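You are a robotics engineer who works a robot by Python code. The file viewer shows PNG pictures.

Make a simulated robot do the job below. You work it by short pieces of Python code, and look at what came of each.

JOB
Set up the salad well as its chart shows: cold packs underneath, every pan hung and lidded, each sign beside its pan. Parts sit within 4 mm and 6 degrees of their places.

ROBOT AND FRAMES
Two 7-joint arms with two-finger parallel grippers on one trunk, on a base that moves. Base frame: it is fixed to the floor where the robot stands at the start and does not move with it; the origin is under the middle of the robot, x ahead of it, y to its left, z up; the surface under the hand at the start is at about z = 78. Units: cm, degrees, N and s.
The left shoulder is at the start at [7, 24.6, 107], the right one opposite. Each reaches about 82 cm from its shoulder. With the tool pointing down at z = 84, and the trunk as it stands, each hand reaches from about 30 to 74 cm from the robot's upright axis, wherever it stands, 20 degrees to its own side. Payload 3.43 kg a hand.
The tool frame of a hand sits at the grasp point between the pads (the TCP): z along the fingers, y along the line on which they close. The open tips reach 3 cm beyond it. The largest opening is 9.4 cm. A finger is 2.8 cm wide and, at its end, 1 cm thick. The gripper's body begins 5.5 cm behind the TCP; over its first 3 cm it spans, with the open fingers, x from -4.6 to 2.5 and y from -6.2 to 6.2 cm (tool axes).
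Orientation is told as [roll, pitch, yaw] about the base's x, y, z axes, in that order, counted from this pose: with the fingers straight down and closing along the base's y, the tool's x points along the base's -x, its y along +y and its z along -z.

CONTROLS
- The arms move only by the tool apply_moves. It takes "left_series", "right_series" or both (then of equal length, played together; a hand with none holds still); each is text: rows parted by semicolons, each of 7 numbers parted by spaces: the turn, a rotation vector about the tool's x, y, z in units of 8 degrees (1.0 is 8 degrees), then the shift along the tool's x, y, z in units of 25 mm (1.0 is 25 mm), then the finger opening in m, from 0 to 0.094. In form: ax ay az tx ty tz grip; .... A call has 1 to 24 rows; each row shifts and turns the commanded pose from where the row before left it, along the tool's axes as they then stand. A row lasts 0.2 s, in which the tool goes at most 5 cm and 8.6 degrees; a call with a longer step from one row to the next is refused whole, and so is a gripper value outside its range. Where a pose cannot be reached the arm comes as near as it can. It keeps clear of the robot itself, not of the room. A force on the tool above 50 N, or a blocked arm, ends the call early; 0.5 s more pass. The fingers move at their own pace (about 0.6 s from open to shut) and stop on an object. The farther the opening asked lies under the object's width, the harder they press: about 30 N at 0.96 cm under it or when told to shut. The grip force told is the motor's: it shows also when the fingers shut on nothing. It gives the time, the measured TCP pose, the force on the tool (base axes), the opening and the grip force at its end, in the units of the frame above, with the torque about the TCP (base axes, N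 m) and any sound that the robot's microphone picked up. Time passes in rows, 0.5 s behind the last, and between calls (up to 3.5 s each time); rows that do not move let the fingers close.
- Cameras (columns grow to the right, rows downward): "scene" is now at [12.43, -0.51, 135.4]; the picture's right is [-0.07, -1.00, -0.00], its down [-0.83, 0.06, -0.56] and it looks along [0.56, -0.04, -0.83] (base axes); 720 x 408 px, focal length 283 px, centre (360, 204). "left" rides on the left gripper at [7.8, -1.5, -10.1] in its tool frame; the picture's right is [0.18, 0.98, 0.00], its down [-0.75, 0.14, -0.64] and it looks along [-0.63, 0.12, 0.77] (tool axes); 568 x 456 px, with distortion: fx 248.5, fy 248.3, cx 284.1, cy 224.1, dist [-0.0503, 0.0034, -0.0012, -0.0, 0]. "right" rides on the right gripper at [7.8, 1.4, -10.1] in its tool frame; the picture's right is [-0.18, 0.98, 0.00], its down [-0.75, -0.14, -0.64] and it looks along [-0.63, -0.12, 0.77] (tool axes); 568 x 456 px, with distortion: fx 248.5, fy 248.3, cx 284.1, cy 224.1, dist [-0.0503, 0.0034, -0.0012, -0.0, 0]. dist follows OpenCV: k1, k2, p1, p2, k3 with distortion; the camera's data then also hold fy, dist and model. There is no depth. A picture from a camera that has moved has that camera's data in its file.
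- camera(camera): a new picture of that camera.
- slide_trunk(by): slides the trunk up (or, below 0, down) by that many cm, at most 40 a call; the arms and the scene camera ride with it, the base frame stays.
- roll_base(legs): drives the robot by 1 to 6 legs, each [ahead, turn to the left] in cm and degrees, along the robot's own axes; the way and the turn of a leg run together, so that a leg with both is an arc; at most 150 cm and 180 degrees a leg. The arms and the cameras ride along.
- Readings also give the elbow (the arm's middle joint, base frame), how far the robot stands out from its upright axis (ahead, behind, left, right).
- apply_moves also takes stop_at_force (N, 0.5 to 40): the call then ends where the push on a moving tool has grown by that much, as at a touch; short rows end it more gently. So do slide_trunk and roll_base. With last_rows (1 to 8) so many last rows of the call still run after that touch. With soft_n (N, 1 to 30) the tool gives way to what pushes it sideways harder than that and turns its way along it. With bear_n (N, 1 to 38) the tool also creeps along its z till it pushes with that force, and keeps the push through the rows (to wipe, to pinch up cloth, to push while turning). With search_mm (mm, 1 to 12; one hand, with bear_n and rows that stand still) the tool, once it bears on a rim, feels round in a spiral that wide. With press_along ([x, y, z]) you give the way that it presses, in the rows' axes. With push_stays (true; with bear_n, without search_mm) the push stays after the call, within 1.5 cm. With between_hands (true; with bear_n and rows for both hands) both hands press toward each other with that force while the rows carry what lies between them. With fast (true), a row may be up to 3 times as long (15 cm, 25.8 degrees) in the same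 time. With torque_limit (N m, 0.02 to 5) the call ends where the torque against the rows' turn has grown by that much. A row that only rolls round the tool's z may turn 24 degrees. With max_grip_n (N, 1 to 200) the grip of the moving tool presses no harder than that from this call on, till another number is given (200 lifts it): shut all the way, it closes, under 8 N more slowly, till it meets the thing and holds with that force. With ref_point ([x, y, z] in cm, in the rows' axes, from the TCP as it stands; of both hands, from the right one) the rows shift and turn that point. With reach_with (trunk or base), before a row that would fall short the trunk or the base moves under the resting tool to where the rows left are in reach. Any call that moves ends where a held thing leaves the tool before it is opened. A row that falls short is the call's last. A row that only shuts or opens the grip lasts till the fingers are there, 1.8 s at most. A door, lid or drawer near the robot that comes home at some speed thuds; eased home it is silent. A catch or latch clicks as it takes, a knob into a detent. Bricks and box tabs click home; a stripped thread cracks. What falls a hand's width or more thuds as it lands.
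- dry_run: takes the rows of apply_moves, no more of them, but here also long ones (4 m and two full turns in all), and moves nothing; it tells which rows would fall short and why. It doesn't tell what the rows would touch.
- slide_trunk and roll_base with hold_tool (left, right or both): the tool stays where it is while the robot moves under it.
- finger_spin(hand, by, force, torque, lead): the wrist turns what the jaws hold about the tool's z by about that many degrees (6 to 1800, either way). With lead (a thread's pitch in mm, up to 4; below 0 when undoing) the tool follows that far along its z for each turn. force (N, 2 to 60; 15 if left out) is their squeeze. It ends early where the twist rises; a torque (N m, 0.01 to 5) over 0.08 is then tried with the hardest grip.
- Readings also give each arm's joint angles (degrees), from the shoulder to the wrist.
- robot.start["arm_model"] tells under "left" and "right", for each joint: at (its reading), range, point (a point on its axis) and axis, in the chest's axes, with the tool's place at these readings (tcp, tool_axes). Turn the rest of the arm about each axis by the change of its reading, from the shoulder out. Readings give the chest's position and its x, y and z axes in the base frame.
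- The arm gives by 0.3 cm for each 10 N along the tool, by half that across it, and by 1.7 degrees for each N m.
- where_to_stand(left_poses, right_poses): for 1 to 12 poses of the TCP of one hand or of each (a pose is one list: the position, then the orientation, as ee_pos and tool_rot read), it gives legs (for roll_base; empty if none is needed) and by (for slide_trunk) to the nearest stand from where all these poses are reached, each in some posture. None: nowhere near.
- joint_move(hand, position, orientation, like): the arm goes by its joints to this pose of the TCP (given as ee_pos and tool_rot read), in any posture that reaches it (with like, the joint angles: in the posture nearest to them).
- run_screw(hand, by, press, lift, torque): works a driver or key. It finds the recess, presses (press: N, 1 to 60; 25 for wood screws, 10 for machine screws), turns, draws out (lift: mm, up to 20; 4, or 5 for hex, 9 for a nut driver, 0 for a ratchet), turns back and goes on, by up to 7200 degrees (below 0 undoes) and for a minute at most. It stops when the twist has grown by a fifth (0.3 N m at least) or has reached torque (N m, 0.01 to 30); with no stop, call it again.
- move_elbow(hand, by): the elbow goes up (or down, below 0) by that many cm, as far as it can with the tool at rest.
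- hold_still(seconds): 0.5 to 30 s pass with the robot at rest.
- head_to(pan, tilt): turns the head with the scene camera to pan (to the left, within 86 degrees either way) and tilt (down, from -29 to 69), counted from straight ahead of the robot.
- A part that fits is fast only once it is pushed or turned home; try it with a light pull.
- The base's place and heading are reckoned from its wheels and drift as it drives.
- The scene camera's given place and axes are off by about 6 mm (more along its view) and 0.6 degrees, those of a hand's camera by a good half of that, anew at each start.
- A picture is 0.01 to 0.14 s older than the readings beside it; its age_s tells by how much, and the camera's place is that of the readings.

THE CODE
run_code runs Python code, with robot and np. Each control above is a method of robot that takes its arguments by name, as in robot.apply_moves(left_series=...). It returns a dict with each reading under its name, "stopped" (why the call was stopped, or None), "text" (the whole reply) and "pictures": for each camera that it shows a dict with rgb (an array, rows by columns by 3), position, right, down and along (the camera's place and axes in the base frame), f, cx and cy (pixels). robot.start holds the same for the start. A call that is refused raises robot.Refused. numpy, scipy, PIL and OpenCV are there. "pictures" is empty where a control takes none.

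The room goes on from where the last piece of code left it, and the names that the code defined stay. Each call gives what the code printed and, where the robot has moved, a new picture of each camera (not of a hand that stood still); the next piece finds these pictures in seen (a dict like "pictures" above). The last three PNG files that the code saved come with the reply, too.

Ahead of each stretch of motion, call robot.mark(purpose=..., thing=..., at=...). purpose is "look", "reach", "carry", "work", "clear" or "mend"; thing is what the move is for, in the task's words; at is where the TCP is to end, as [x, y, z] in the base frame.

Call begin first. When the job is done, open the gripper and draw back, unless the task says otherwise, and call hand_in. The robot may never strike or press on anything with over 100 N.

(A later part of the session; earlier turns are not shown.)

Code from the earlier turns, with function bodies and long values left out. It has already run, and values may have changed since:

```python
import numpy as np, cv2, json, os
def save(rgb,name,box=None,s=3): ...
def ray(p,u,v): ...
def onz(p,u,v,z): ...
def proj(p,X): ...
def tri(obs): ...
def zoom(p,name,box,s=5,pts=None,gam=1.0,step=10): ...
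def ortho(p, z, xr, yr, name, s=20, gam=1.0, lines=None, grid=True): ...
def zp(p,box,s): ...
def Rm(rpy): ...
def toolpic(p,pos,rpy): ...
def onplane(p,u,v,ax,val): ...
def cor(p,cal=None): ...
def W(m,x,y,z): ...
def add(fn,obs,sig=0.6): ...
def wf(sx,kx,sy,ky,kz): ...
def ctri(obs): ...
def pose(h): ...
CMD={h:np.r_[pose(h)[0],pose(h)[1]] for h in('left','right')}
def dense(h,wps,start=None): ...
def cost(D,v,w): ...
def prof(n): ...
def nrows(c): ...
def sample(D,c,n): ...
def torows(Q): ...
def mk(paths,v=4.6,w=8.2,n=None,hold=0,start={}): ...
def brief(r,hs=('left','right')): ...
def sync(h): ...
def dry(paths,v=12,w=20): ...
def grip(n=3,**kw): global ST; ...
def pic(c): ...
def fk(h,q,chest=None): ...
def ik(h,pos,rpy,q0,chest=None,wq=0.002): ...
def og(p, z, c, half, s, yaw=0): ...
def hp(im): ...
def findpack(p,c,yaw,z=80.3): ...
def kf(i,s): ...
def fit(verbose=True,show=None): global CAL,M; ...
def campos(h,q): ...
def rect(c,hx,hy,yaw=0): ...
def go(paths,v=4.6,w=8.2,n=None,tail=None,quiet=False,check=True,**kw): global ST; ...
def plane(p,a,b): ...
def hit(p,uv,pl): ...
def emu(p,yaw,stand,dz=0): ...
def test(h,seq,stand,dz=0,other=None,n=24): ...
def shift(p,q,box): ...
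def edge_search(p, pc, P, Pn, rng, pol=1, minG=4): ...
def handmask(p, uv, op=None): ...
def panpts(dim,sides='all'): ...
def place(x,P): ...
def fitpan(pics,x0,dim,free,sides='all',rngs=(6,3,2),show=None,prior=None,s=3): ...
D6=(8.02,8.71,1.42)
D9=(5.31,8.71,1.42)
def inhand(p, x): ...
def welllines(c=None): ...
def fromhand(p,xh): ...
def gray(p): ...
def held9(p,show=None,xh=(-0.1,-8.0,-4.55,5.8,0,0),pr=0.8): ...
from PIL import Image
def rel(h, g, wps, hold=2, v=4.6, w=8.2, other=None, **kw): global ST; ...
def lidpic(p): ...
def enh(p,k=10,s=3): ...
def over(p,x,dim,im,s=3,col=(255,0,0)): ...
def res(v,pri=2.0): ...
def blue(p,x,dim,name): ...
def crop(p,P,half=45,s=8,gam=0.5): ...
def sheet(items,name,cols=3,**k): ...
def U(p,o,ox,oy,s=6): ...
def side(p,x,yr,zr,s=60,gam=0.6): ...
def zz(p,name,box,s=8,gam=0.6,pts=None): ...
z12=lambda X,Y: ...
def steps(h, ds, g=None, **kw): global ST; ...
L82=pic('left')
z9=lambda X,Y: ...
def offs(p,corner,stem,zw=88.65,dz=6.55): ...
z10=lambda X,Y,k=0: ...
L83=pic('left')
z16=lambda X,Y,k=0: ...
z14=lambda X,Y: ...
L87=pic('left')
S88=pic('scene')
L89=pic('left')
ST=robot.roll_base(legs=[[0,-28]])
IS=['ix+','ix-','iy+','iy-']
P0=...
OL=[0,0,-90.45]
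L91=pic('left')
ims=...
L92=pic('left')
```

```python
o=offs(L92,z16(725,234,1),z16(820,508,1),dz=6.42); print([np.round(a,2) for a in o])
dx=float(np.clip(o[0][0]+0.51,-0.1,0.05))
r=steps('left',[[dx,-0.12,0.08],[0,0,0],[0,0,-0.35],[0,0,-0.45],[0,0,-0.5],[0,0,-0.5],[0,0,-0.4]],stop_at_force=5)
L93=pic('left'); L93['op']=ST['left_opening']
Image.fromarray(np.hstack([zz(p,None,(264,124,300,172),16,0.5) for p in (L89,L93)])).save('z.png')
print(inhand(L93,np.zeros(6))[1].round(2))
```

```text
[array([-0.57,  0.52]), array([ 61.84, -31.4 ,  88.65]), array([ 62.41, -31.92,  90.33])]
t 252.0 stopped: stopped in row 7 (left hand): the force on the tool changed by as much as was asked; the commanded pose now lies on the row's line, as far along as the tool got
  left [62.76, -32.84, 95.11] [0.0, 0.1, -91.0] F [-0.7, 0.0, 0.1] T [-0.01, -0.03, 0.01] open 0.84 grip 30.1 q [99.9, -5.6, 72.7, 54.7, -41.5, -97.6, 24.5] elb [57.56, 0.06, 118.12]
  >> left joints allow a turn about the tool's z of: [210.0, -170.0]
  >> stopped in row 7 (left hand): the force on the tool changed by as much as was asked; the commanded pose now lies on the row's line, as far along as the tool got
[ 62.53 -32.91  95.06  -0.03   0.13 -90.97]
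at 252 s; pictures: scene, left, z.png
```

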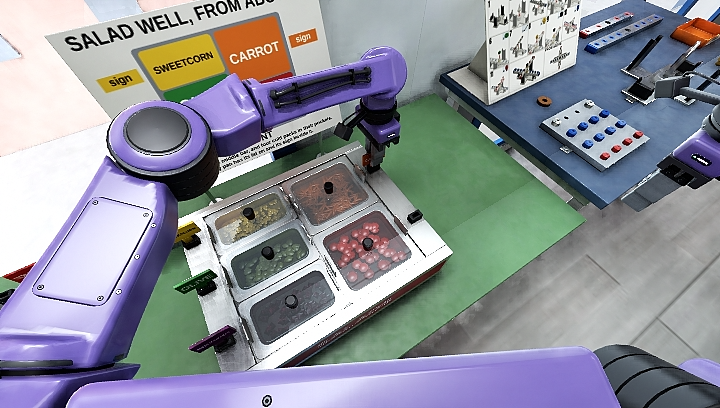

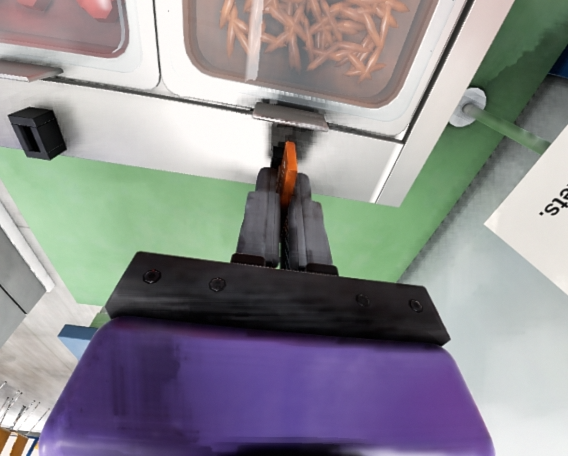

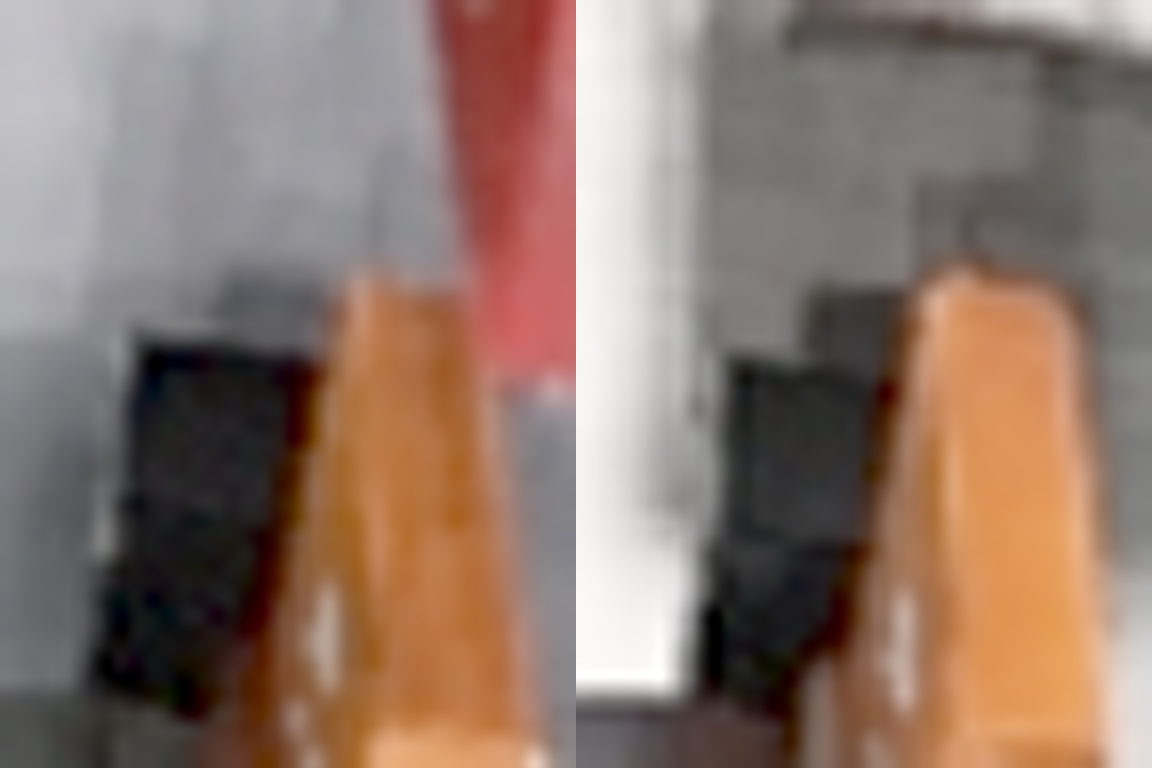

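```python
robot.mark(purpose='reach',thing='TOMATO sign',at=[77.15,38.35,89.45])
c=CMD['left']; OL=[0,0,-90.45]
r=rel('left',0.022,[([c[0],c[1],101.5],OL,None,2),([65,18,101.5],OL,None,10),([77.15,38.35,99],OL,None,3),([77.15,38.35,93.6],OL,None,0)],v=4.85)
L94=pic('left'); L94['op']=2.2; S94=pic('scene')
H=inhand(L94,np.zeros(6))[1]; print(H.round(2))
ims=[ortho(cor(L94),89.3,(75,79.5),(34,43),None,s=100,gam=0.6),ortho(cor(L94),84.45,(75,79.5),(34,43),None,s=100,gam=0.45)]
Image.fromarray(np.vstack([i[:450,:900] for i in ims])).save('a.png')
```

```text
left rows 22 err [-0.58  0.21  0.11]
t 257.2 stopped: None
  left [76.57, 38.56, 93.71] [0.0, 0.1, -90.0] F [0.2, 0.0, -1.3] T [0.0, -0.01, 0.05] open 2.25 grip 0.1 q [141.8, 113.6, 52.1, 96.3, -61.1, -129.0, -27.9] elb [44.14, 44.68, 106.28]
  >> left joints allow a turn about the tool's z of: [160.0, -210.0]
[ 76.46  38.58  93.65   0.     0.07 -90.06]
at 257 s; pictures: scene, left, a.png
```

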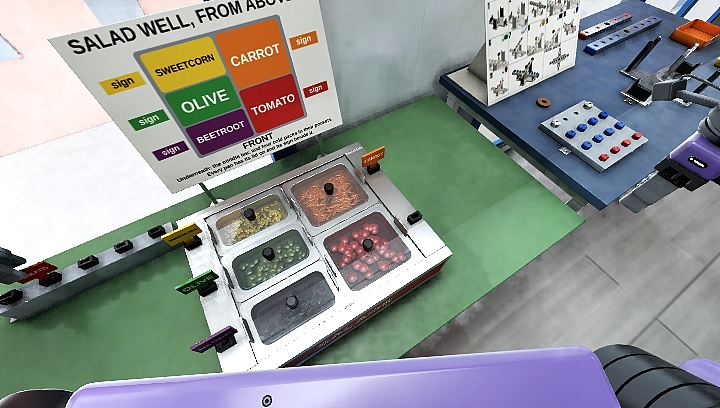

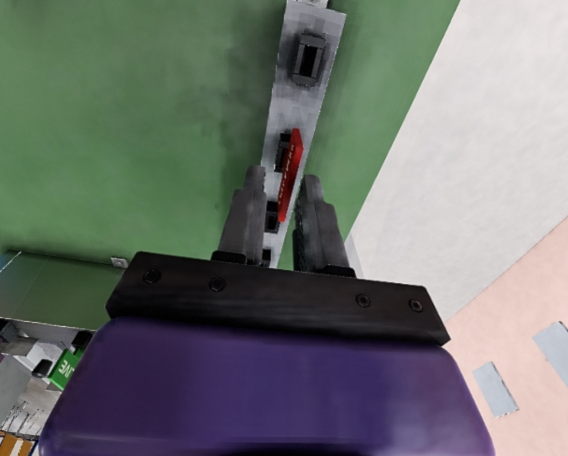

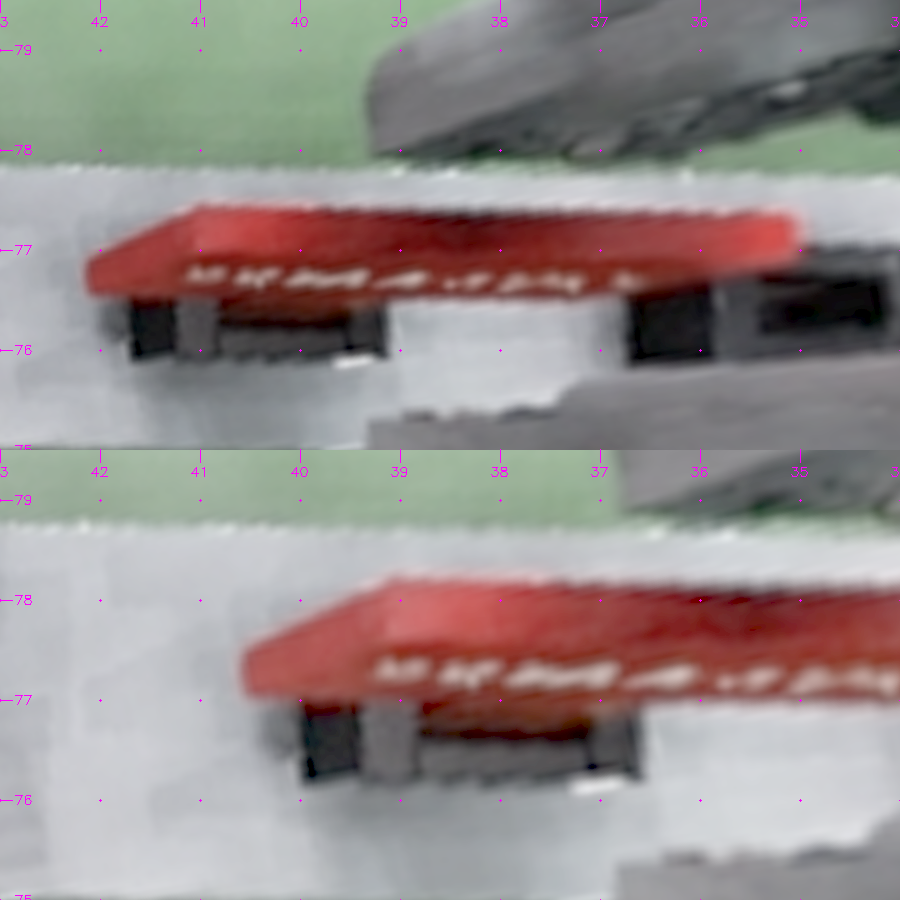

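```python
c=CMD['left'].copy(); tg=c[:3]+[0.56,-0.47,-4.2]; OL=list(c[3:6]+[0,0,-0.45])
r=go({'left':[([tg[0],tg[1],c[2]-0.7],OL,0.022,0.4),(tg,OL,0.022,0)]},n=4,tail=[None,0.0,0.0,0.0])
L95=pic('left'); L95['op']=ST['left_opening']; H95=inhand(L95,np.zeros(6))[1]; print(H95.round(2))
Image.fromarray(np.hstack([zz(p,None,(264,124,300,172),16,0.5) for p in (L89,L95)])).save('z.png')
```

```text
left rows 8 err [ 0.1   0.02 -0.24]
t 259.5 stopped: None
  left [77.23, 38.11, 89.27] [0.1, 0.1, -90.3] F [-1.0, -0.3, 0.3] T [0.02, 0.01, 0.01] open 0.85 grip 30.3 q [144.0, 114.3, 44.8, 94.8, -68.0, -120.4, -33.4] elb [44.35, 44.34, 104.93]
  >> left joints allow a turn about the tool's z of: [150.0, -210.0]
[ 77.07  37.97  89.28  -0.     0.15 -90.33]
at 260 s; pictures: scene, left, z.png
```

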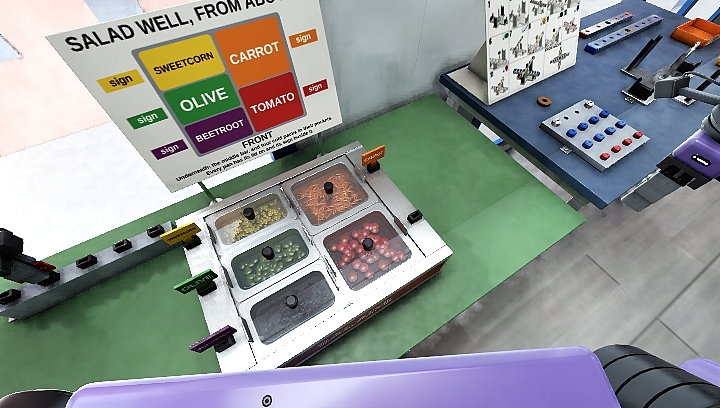

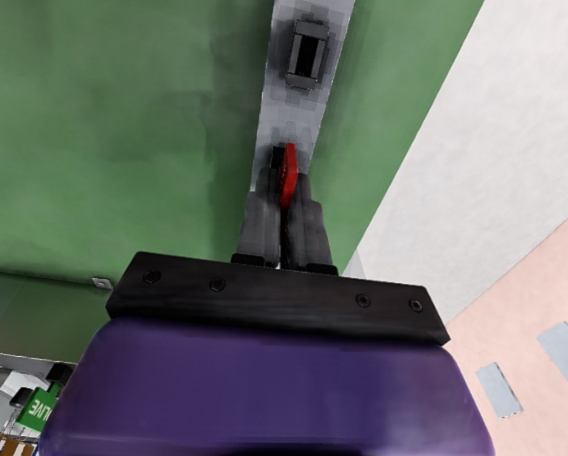

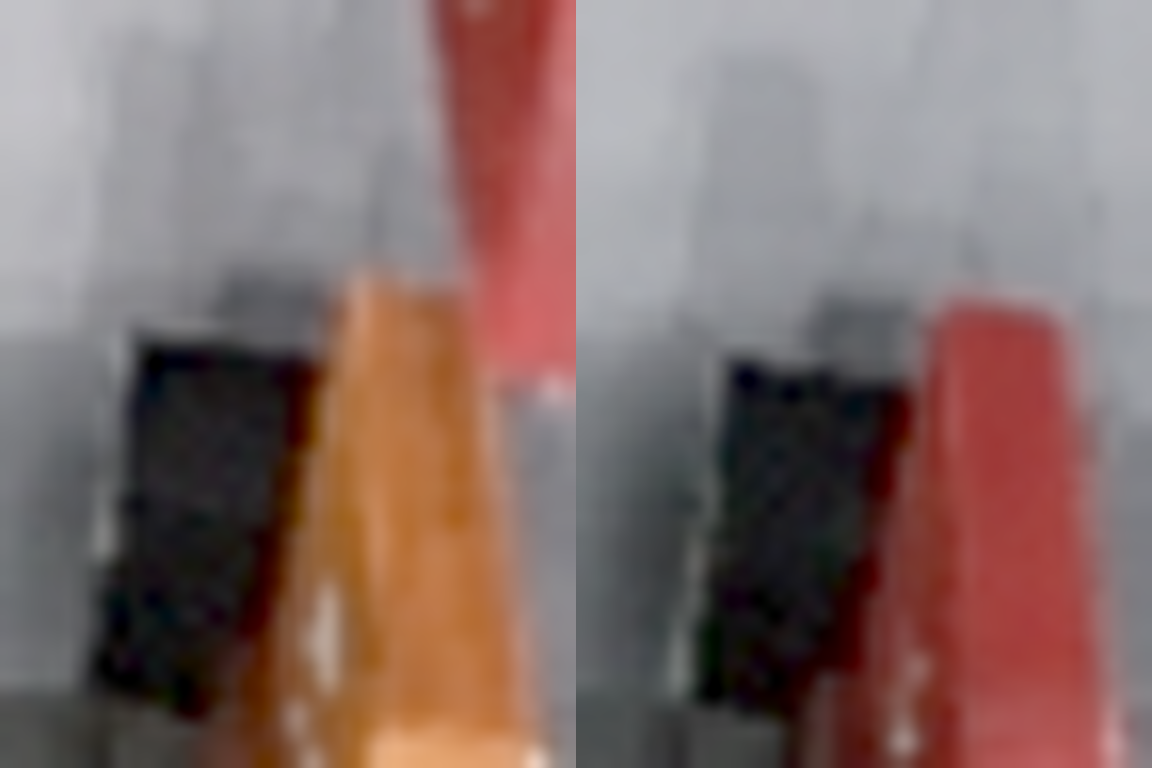

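```python
robot.mark(purpose='carry',thing='TOMATO sign',at=[46.35,-32.6,95.0])
c=CMD['left']
r=go({'left':[([c[0],c[1],92.0],None,None,0)]},n=3,stop_at_force=20,quiet=True)
assert not r['stopped']
OL=[0,0.1,-90.1]
r=go({'left':[([c[0]-0.8,c[1]-0.5,99],OL,None,3),([64,21,104.8],OL,None,7),([56,-8,104.8],OL,None,10),([46.05,-32.35,102.5],OL,None,2.5),([46.05,-32.35,98.0],OL,None,0)]},v=4.85)
L96=pic('left'); L96['op']=ST['left_opening']; S96=pic('scene')
Image.fromarray(np.hstack([zz(p,None,(264,124,300,172),16,0.5) for p in (L95,L96,L91)])).save('z.png')
print(inhand(L96,np.zeros(6))[1].round(2))
```

```text
left rows 20 err [-0.04  0.01 -0.11]
t 265.6 stopped: None
  left [46.01, -32.34, 97.89] [0.1, 0.1, -90.3] F [-0.2, -0.3, 0.1] T [0.0, 0.0, 0.01] open 0.85 grip 29.5 q [105.5, -8.1, 79.6, 78.7, -42.5, -97.4, 51.5] elb [55.69, -0.73, 121.62]
  >> left joints allow a turn about the tool's z of: [260.0, -130.0]
[ 45.9  -32.56  97.94  -0.03   0.11 -90.44]
at 266 s; pictures: scene, left, z.png
```

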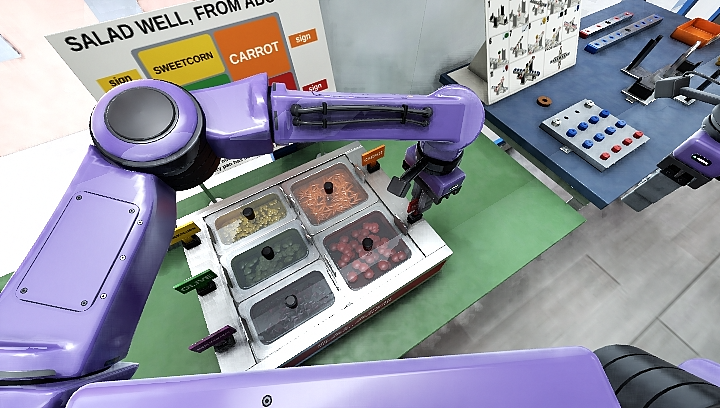

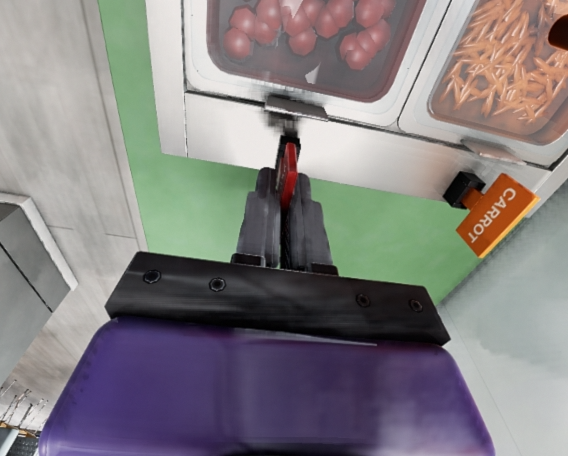

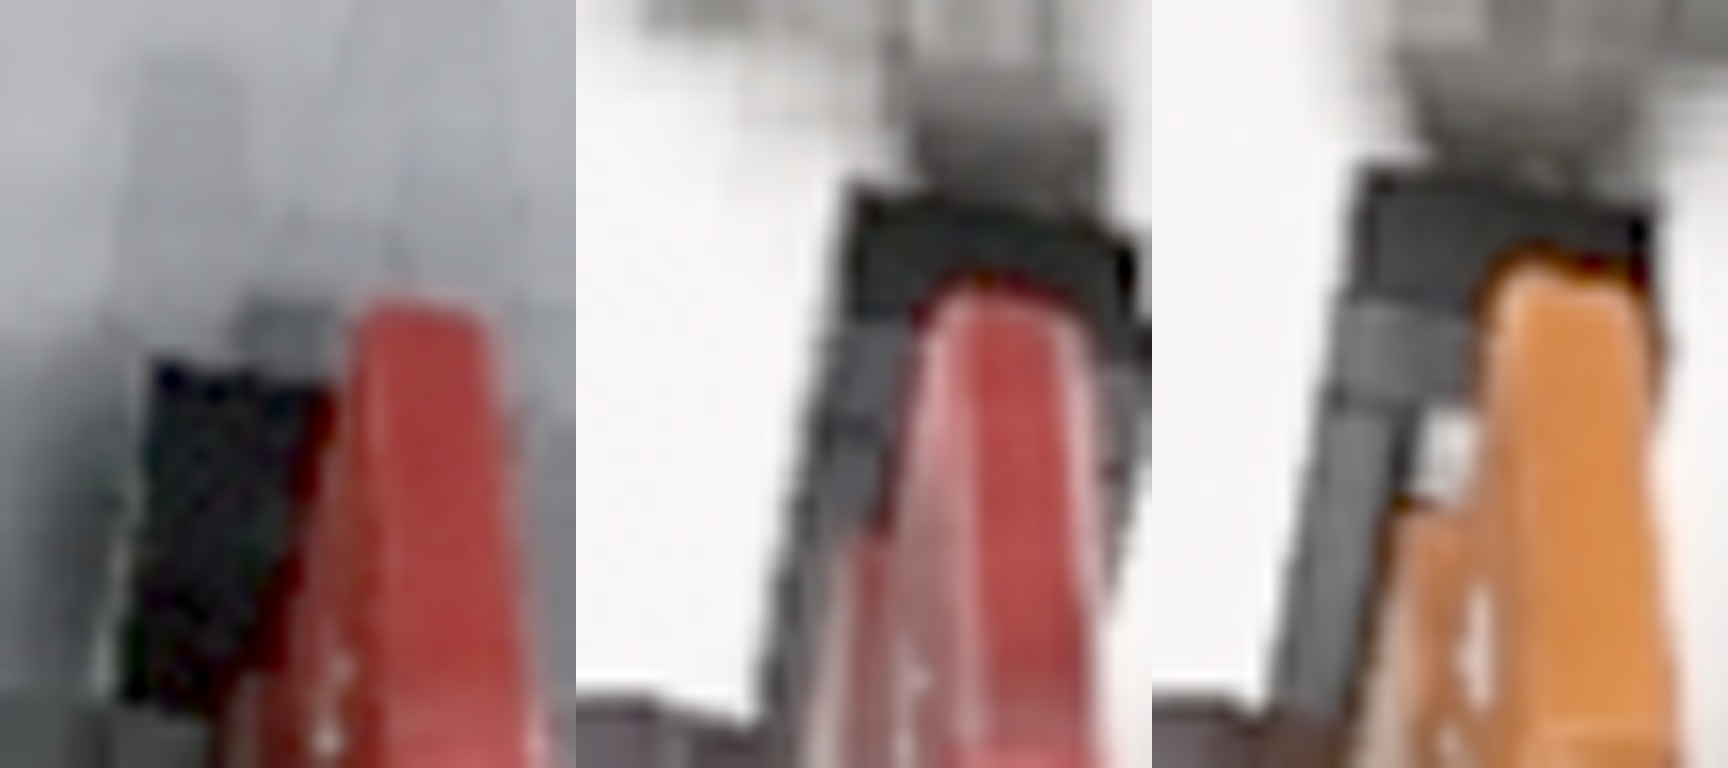

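```python
print('seated olive',offs(L87,z16(757,385,1),z16(848,556,1),dz=6.45)[0].round(2))
print('seated carrot',offs(L93,z16(730,358,1),z16(820,508,1),dz=6.42)[0].round(2))
print('seated beet',offs(L83,z10(783,300,1),z10(838,403,1),dz=6.38)[0].round(2))
o=offs(L96,z16(845,184,1),z16(838,533,1),dz=6.27); print('tomato',[np.round(a,2) for a in o])
```

```text
seated olive [-0.54  0.69]
seated carrot [-0.5   0.63]
seated beet [-0.5   0.64]
tomato [array([-0.08,  0.47]), array([ 45.65, -31.35,  88.65]), array([ 45.73, -31.81,  91.67])]
at 266 s; pictures: none, as the robot has not moved
```

```python
r=steps('left',[[0.42,-0.18,-0.15],[0,0,-0.35],[0,0,-0.45],[0,0,-0.5],[0,0,-0.5],[0,0,-0.5],[0,0,-0.5],[0,0,-0.45]],stop_at_force=5)
L97=pic('left'); L97['op']=ST['left_opening']
Image.fromarray(np.hstack([zz(p,None,(264,124,300,172),16,0.5) for p in (L95,L97)])).save('z.png')
print(inhand(L97,np.zeros(6))[1].round(2))
```

```text
t 267.5 stopped: stopped in row 7 (left hand): the force on the tool changed by as much as was asked; the commanded pose now lies on the row's line, as far along as the tool got
  left [46.36, -32.55, 96.25] [0.1, -0.3, -90.4] F [-1.2, -1.0, -0.5] T [-0.1, 0.0, 0.0] open 0.85 grip 29.6 q [104.4, -8.2, 77.8, 78.5, -44.7, -94.6, 49.9] elb [56.02, -0.64, 120.64]
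  >> left joints allow a turn about the tool's z of: [250.0, -130.0]
  >> stopped in row 7 (left hand): the force on the tool changed by as much as was asked; the commanded pose now lies on the row's line, as far along as the tool got
[ 46.36 -32.74  96.26   0.    -0.24 -90.5 ]
at 267 s; pictures: scene, left, z.png
```

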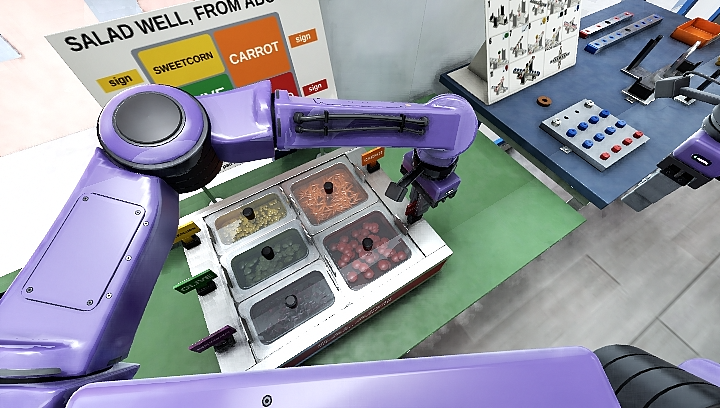

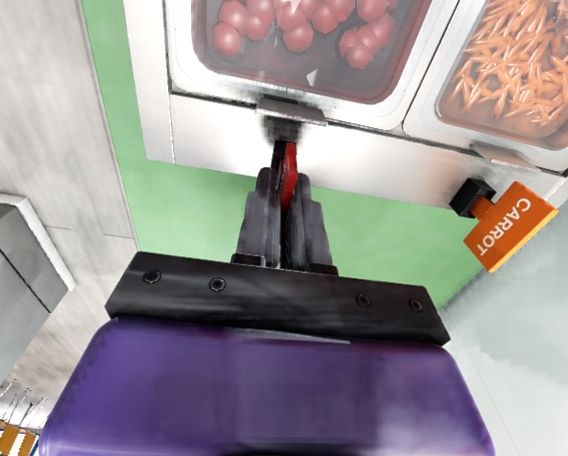

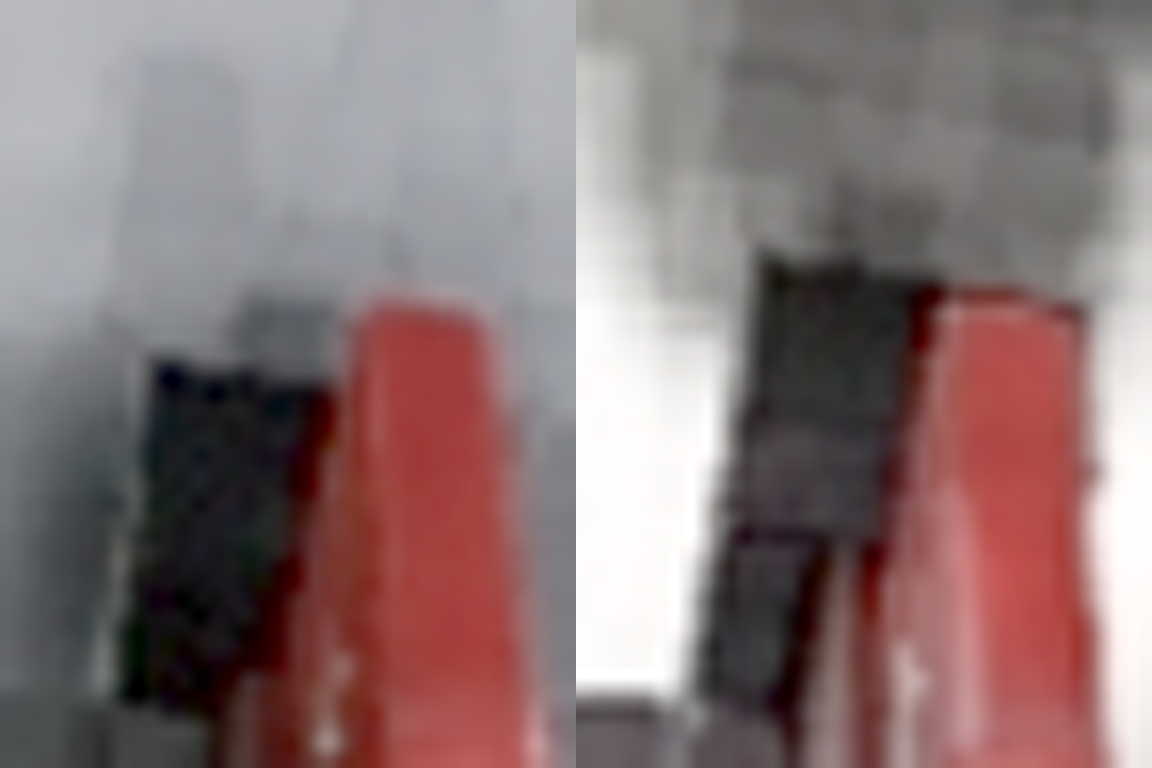

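```python
o=offs(L97,z16(760,255,1),z16(838,533,1),dz=6.27); print([np.round(a,2) for a in o])
r=steps('left',[[0.03,-0.1,0],[0,0,-0.3],[0,0,-0.45],[0,0,-0.5],[0,0,-0.5]],stop_at_force=7)
L98=pic('left'); L98['op']=ST['left_opening']
Image.fromarray(np.hstack([zz(p,None,(264,124,300,172),16,0.5) for p in (L95,L98)])).save('z.png')
print(inhand(L98,np.zeros(6))[1].round(2))
```

```text
[array([-0.49,  0.67]), array([ 45.69, -31.36,  88.65]), array([ 46.18, -32.04,  89.99])]
t 269.3 stopped: stopped in row 5 (left hand): the force on the tool changed by as much as was asked; the commanded pose now lies on the row's line, as far along as the tool got
  left [46.39, -32.58, 94.75] [0.2, -0.1, -90.4] F [-0.2, -0.3, 0.0] T [0.01, -0.01, 0.02] open 0.85 grip 30.3 q [103.5, -8.8, 76.4, 78.1, -45.8, -93.0, 49.2] elb [56.1, -1.22, 120.01]
  >> left joints allow a turn about the tool's z of: [250.0, -130.0]
  >> stopped in row 5 (left hand): the force on the tool changed by as much as was asked; the commanded pose now lies on the row's line, as far along as the tool got
[ 46.19 -32.67  94.9    0.02  -0.05 -90.5 ]
at 269 s; pictures: scene, left, z.png
```

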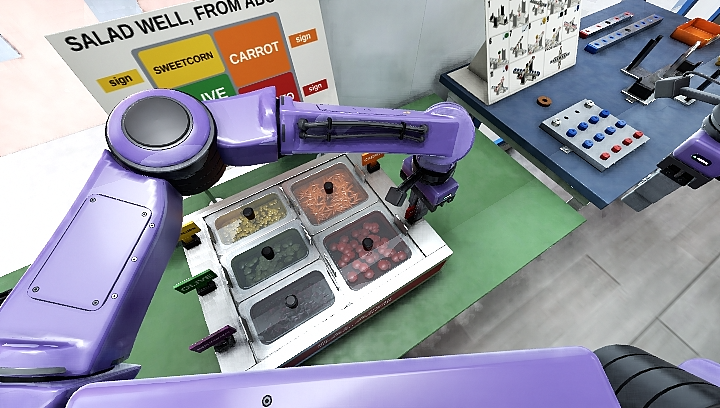

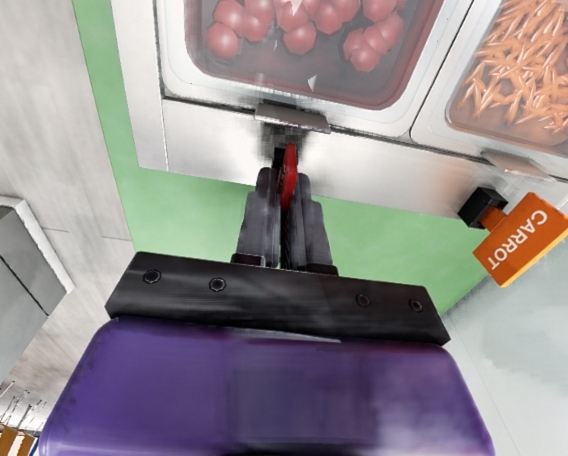

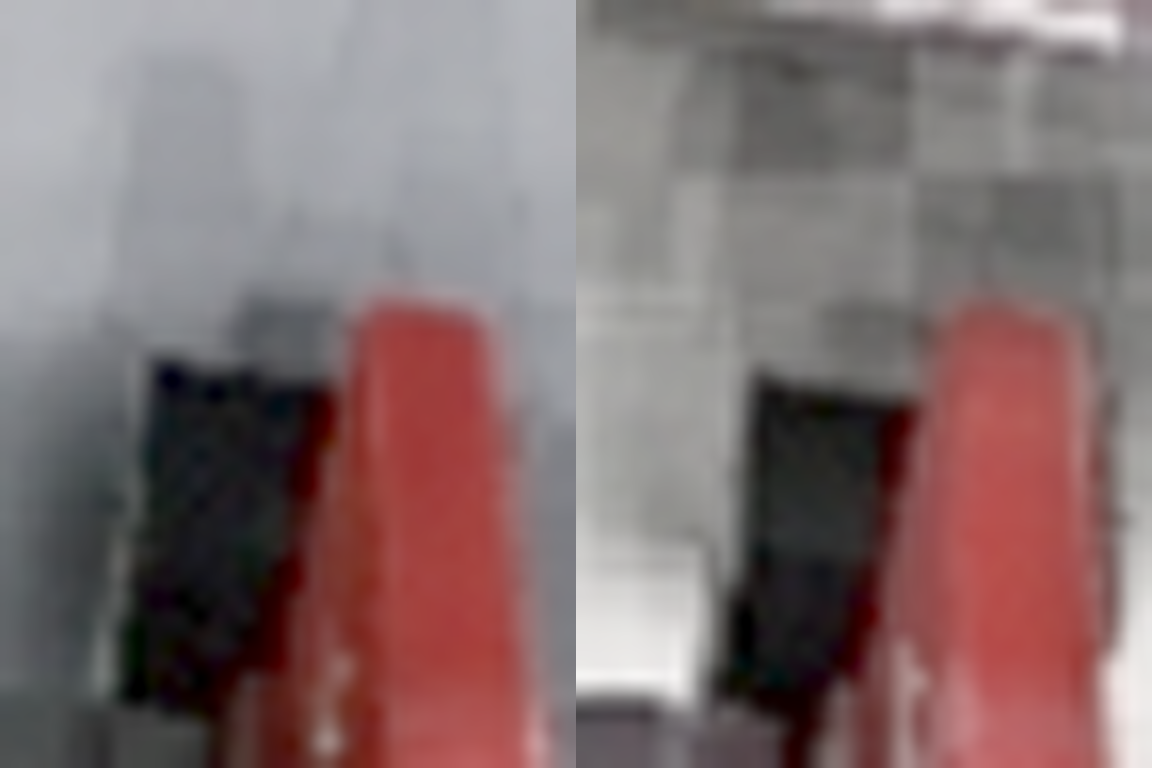

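```python
robot.mark(purpose='clear',thing='TOMATO sign',at=[62,32,108])
c=CMD['left']
r=rel('left',0.03,[([c[0],c[1],103],[0,0,-90.4],None,2.5),([58,-6,108],[0,0,-90],0.06,12),([62,32,108],[0,0,-90],0.06,0)],v=4.8)
S99=pic('scene'); L99=pic('left')
Ss=[pic('scene') for _ in range(3)]
zz(S99,'s.png',(150,120,470,385),5,0.85);0
```

```text
left rows 20 err [-0.22  0.1   0.07]
t 274.0 stopped: None
  left [61.78, 32.1, 108.07] [-0.4, -0.1, -89.8] F [-0.4, 0.3, -0.1] T [0.0, 0.0, -0.02] open 6.01 grip 0.1 q [106.5, 121.7, 103.7, 128.3, -7.2, -161.0, 18.2] elb [36.76, 47.29, 111.33]
  >> left joints allow a turn about the tool's z of: [190.0, -210.0]
at 274 s; pictures: scene, left, s.png
```

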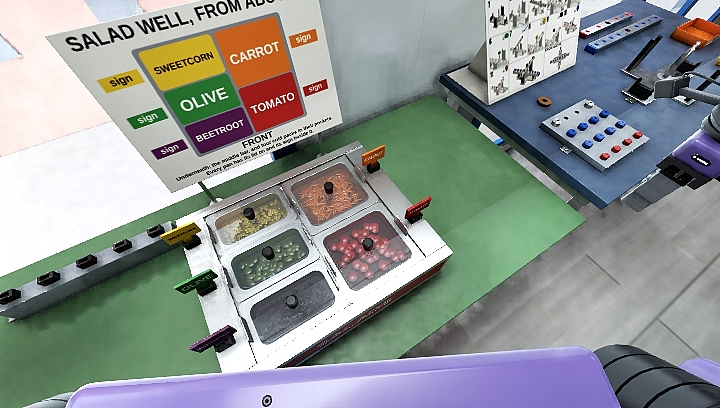

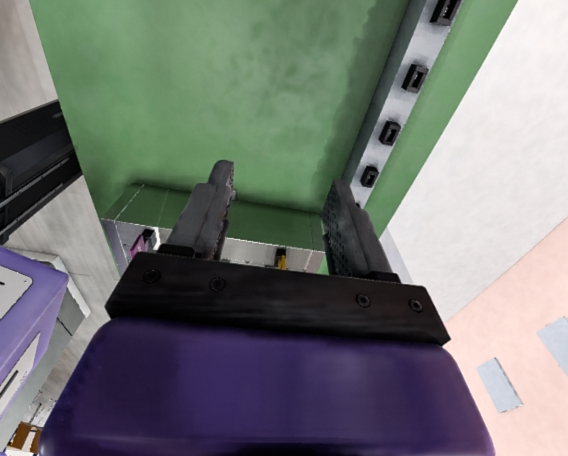

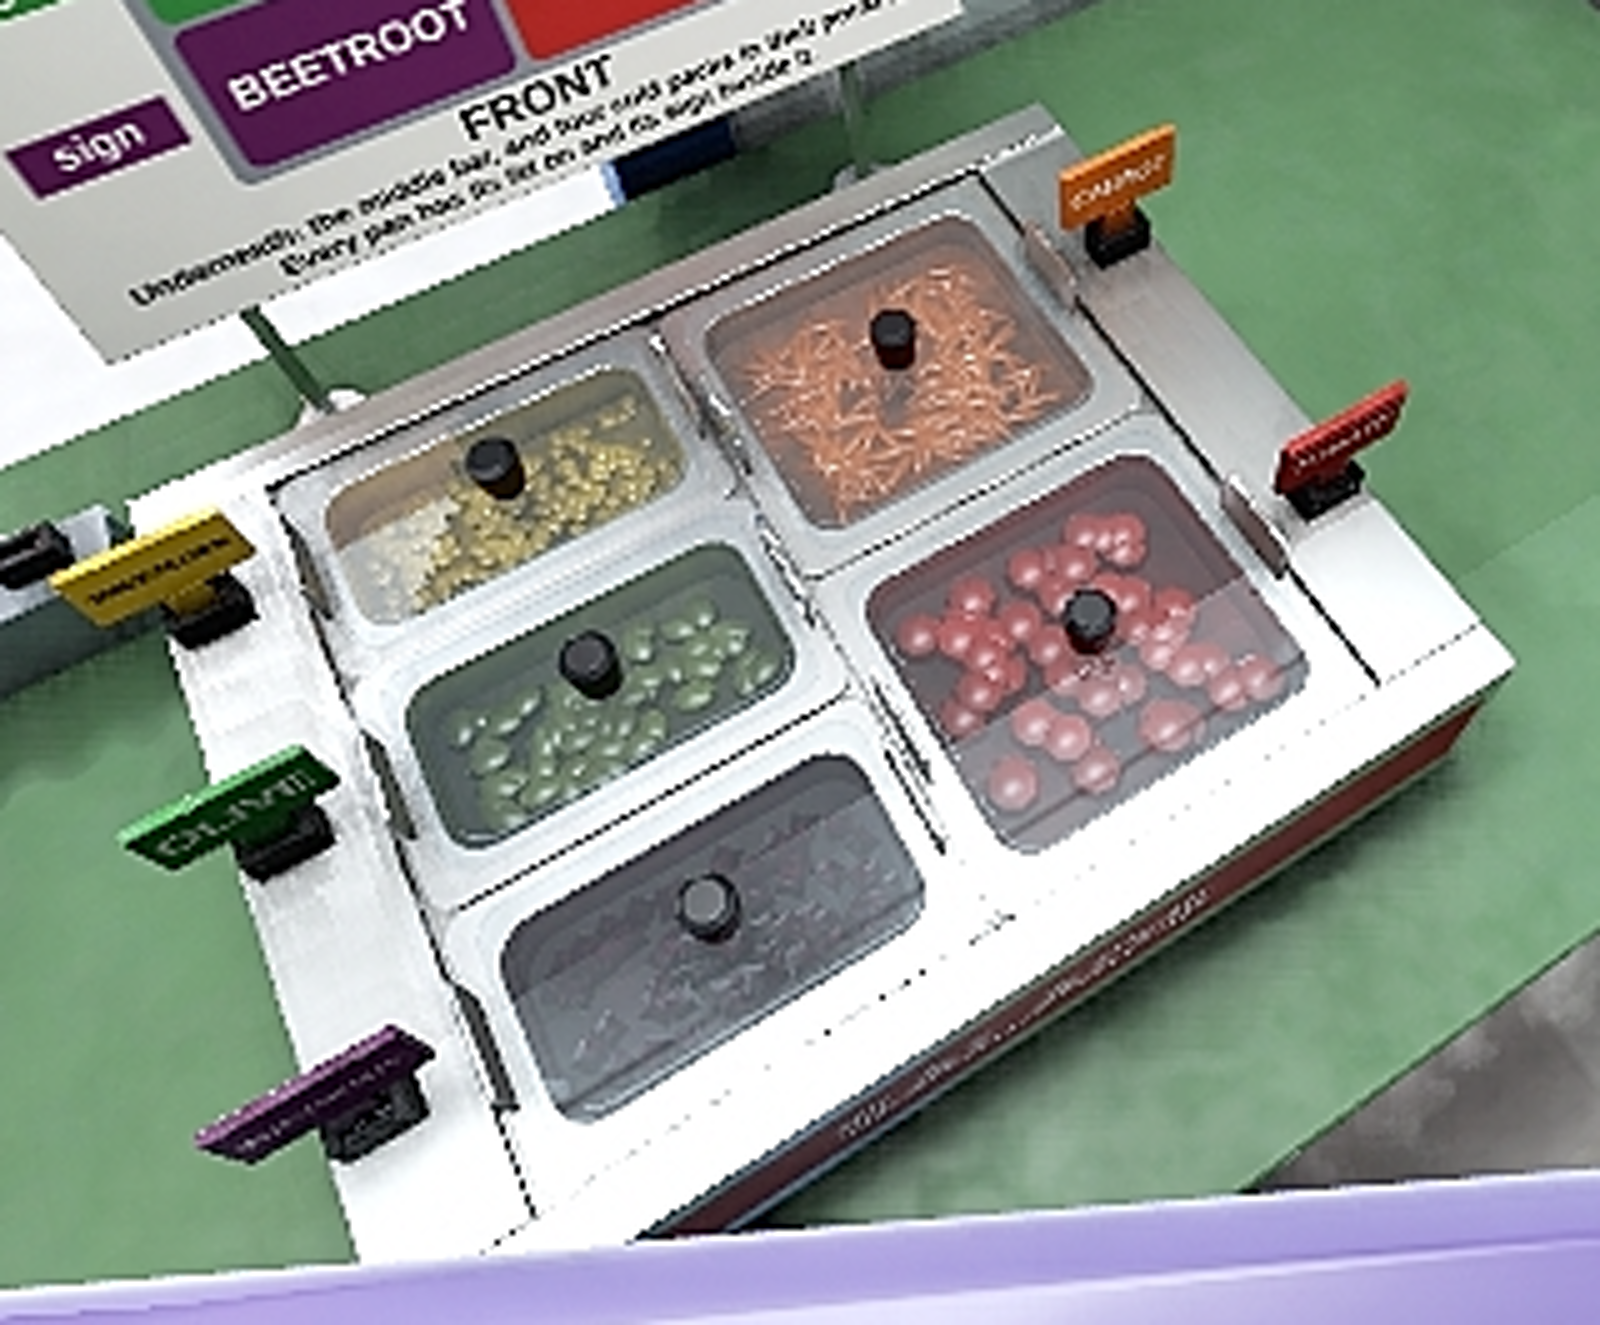

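```python
Sm=dict(S99); Sm['rgb']=np.mean([np.asarray(p['rgb']).astype(float) for p in Ss+[S99]],0).astype(np.uint8); Sm.pop('_g2',None)
P1=dict(carrot=([62.46,-20.23],D6),tomato=([46.3,-20.15],D6),corn=([65.49,-2.64],D9),olive=([54.77,-2.61],D9),beet=([43.88,-2.52],D9))
rows=[]
for p,PP in ((Sm,P1),(S88,P0)):
    ims=[]
    for k,(c,D) in PP.items():
        x,n,m=fitpan([p],[c[0],c[1],88.48,0,0,-0.4 if p is Sm else 0],D,[0,1,5],sides=IS,rngs=(3,2)); print(k,x[[0,1,5]].round(2))
        t=np.linspace(0,2*np.pi,40)
        ims.append(ortho(cor(p),91.15,(x[0]-2,x[0]+2),(x[1]-2,x[1]+2),None,s=75,gam=0.5,grid=False,lines=[np.c_[x[0]+1.05*np.cos(t),x[1]+1.05*np.sin(t)]])[:300,:300])
    rows.append(np.hstack(ims))
Image.fromarray(np.vstack(rows)).save('a.png')
# signs: top face against socket middle
SK=dict(corn=(65.62,9.38),olive=(54.8,9.48),beet=(44.0,9.58),carrot=(62.55,-32.6),tomato=(46.35,-32.45))
Image.fromarray(np.vstack([np.hstack([ortho(cor(Sm),z,(c[0]-2.5,c[0]+2.5),(c[1]-4,c[1]+4),None,s=42,gam=0.6,grid=False,lines=[rect(c,hx,hy,-0.45)])[:210,:336] for c in SK.values()]) for z,hx,hy in ((94.95,0.25,3),(90.4,0.76,1.38))])).save('b.png')
```

```text
carrot [ 62.46 -20.23  -0.43]
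tomato [ 46.29 -20.15  -0.51]
corn [65.48 -2.65 -0.56]
olive [54.77 -2.6  -0.52]
beet [43.89 -2.52 -0.36]
carrot [ 62.64 -19.91  -0.07]
tomato [ 46.47 -20.03   0.07]
corn [65.49 -2.33 -0.03]
olive [54.8  -2.38 -0.12]
beet [43.92 -2.42  0.04]
at 274 s; pictures: a.png, b.png
```

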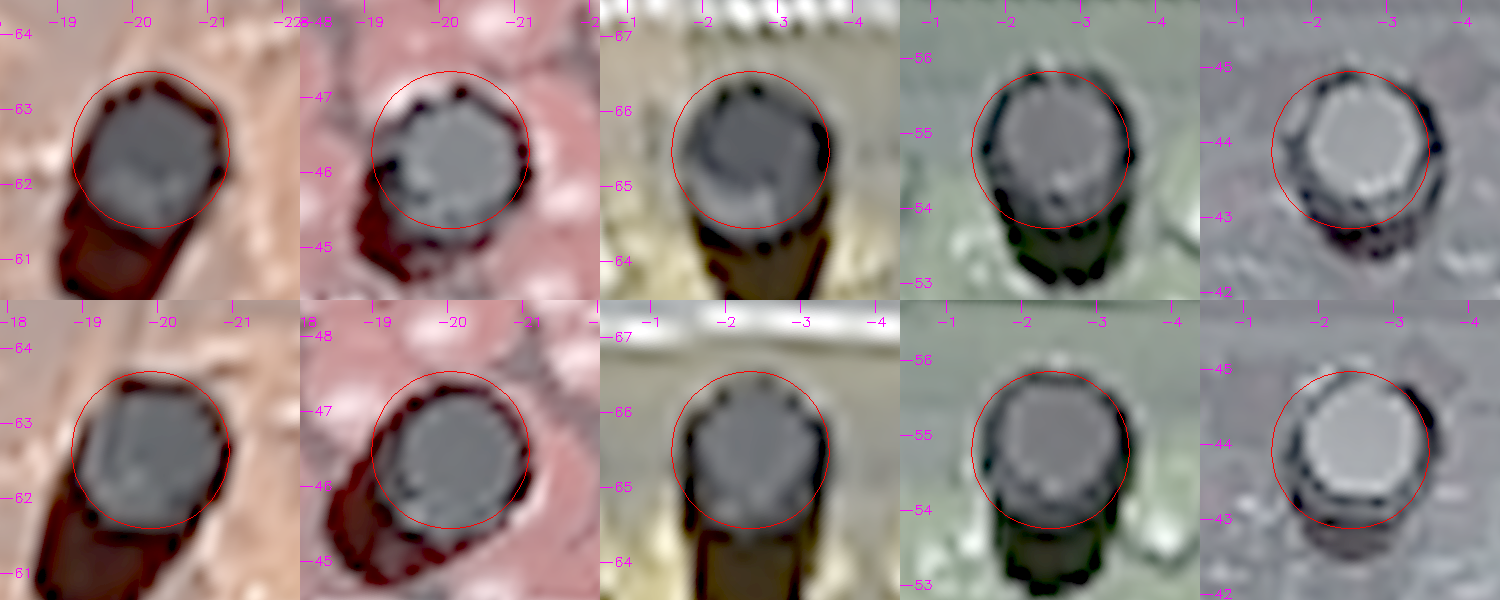

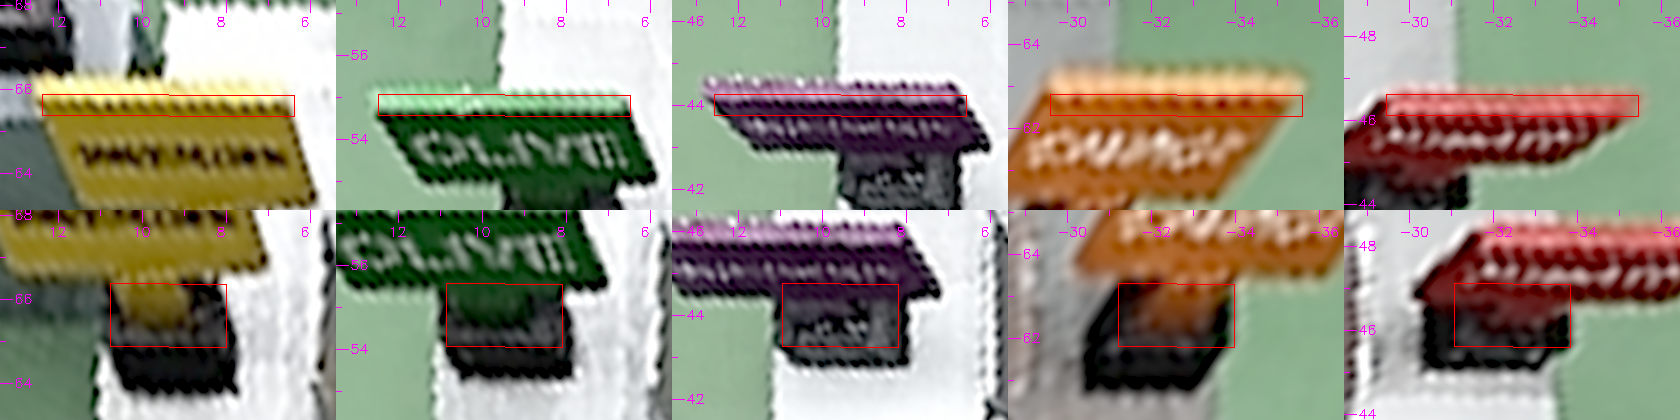

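```python
a=zz(L98,None,(450,180,568,295),8,0.5); b=zz(L96,None,(432,160,550,275),8,0.5)
Image.fromarray(np.hstack([a,b])).save('a.png')
zz(Sm,'b.png',(355,138,395,178),22,0.6);0
```

```text
at 274 s; pictures: a.png, b.png
```

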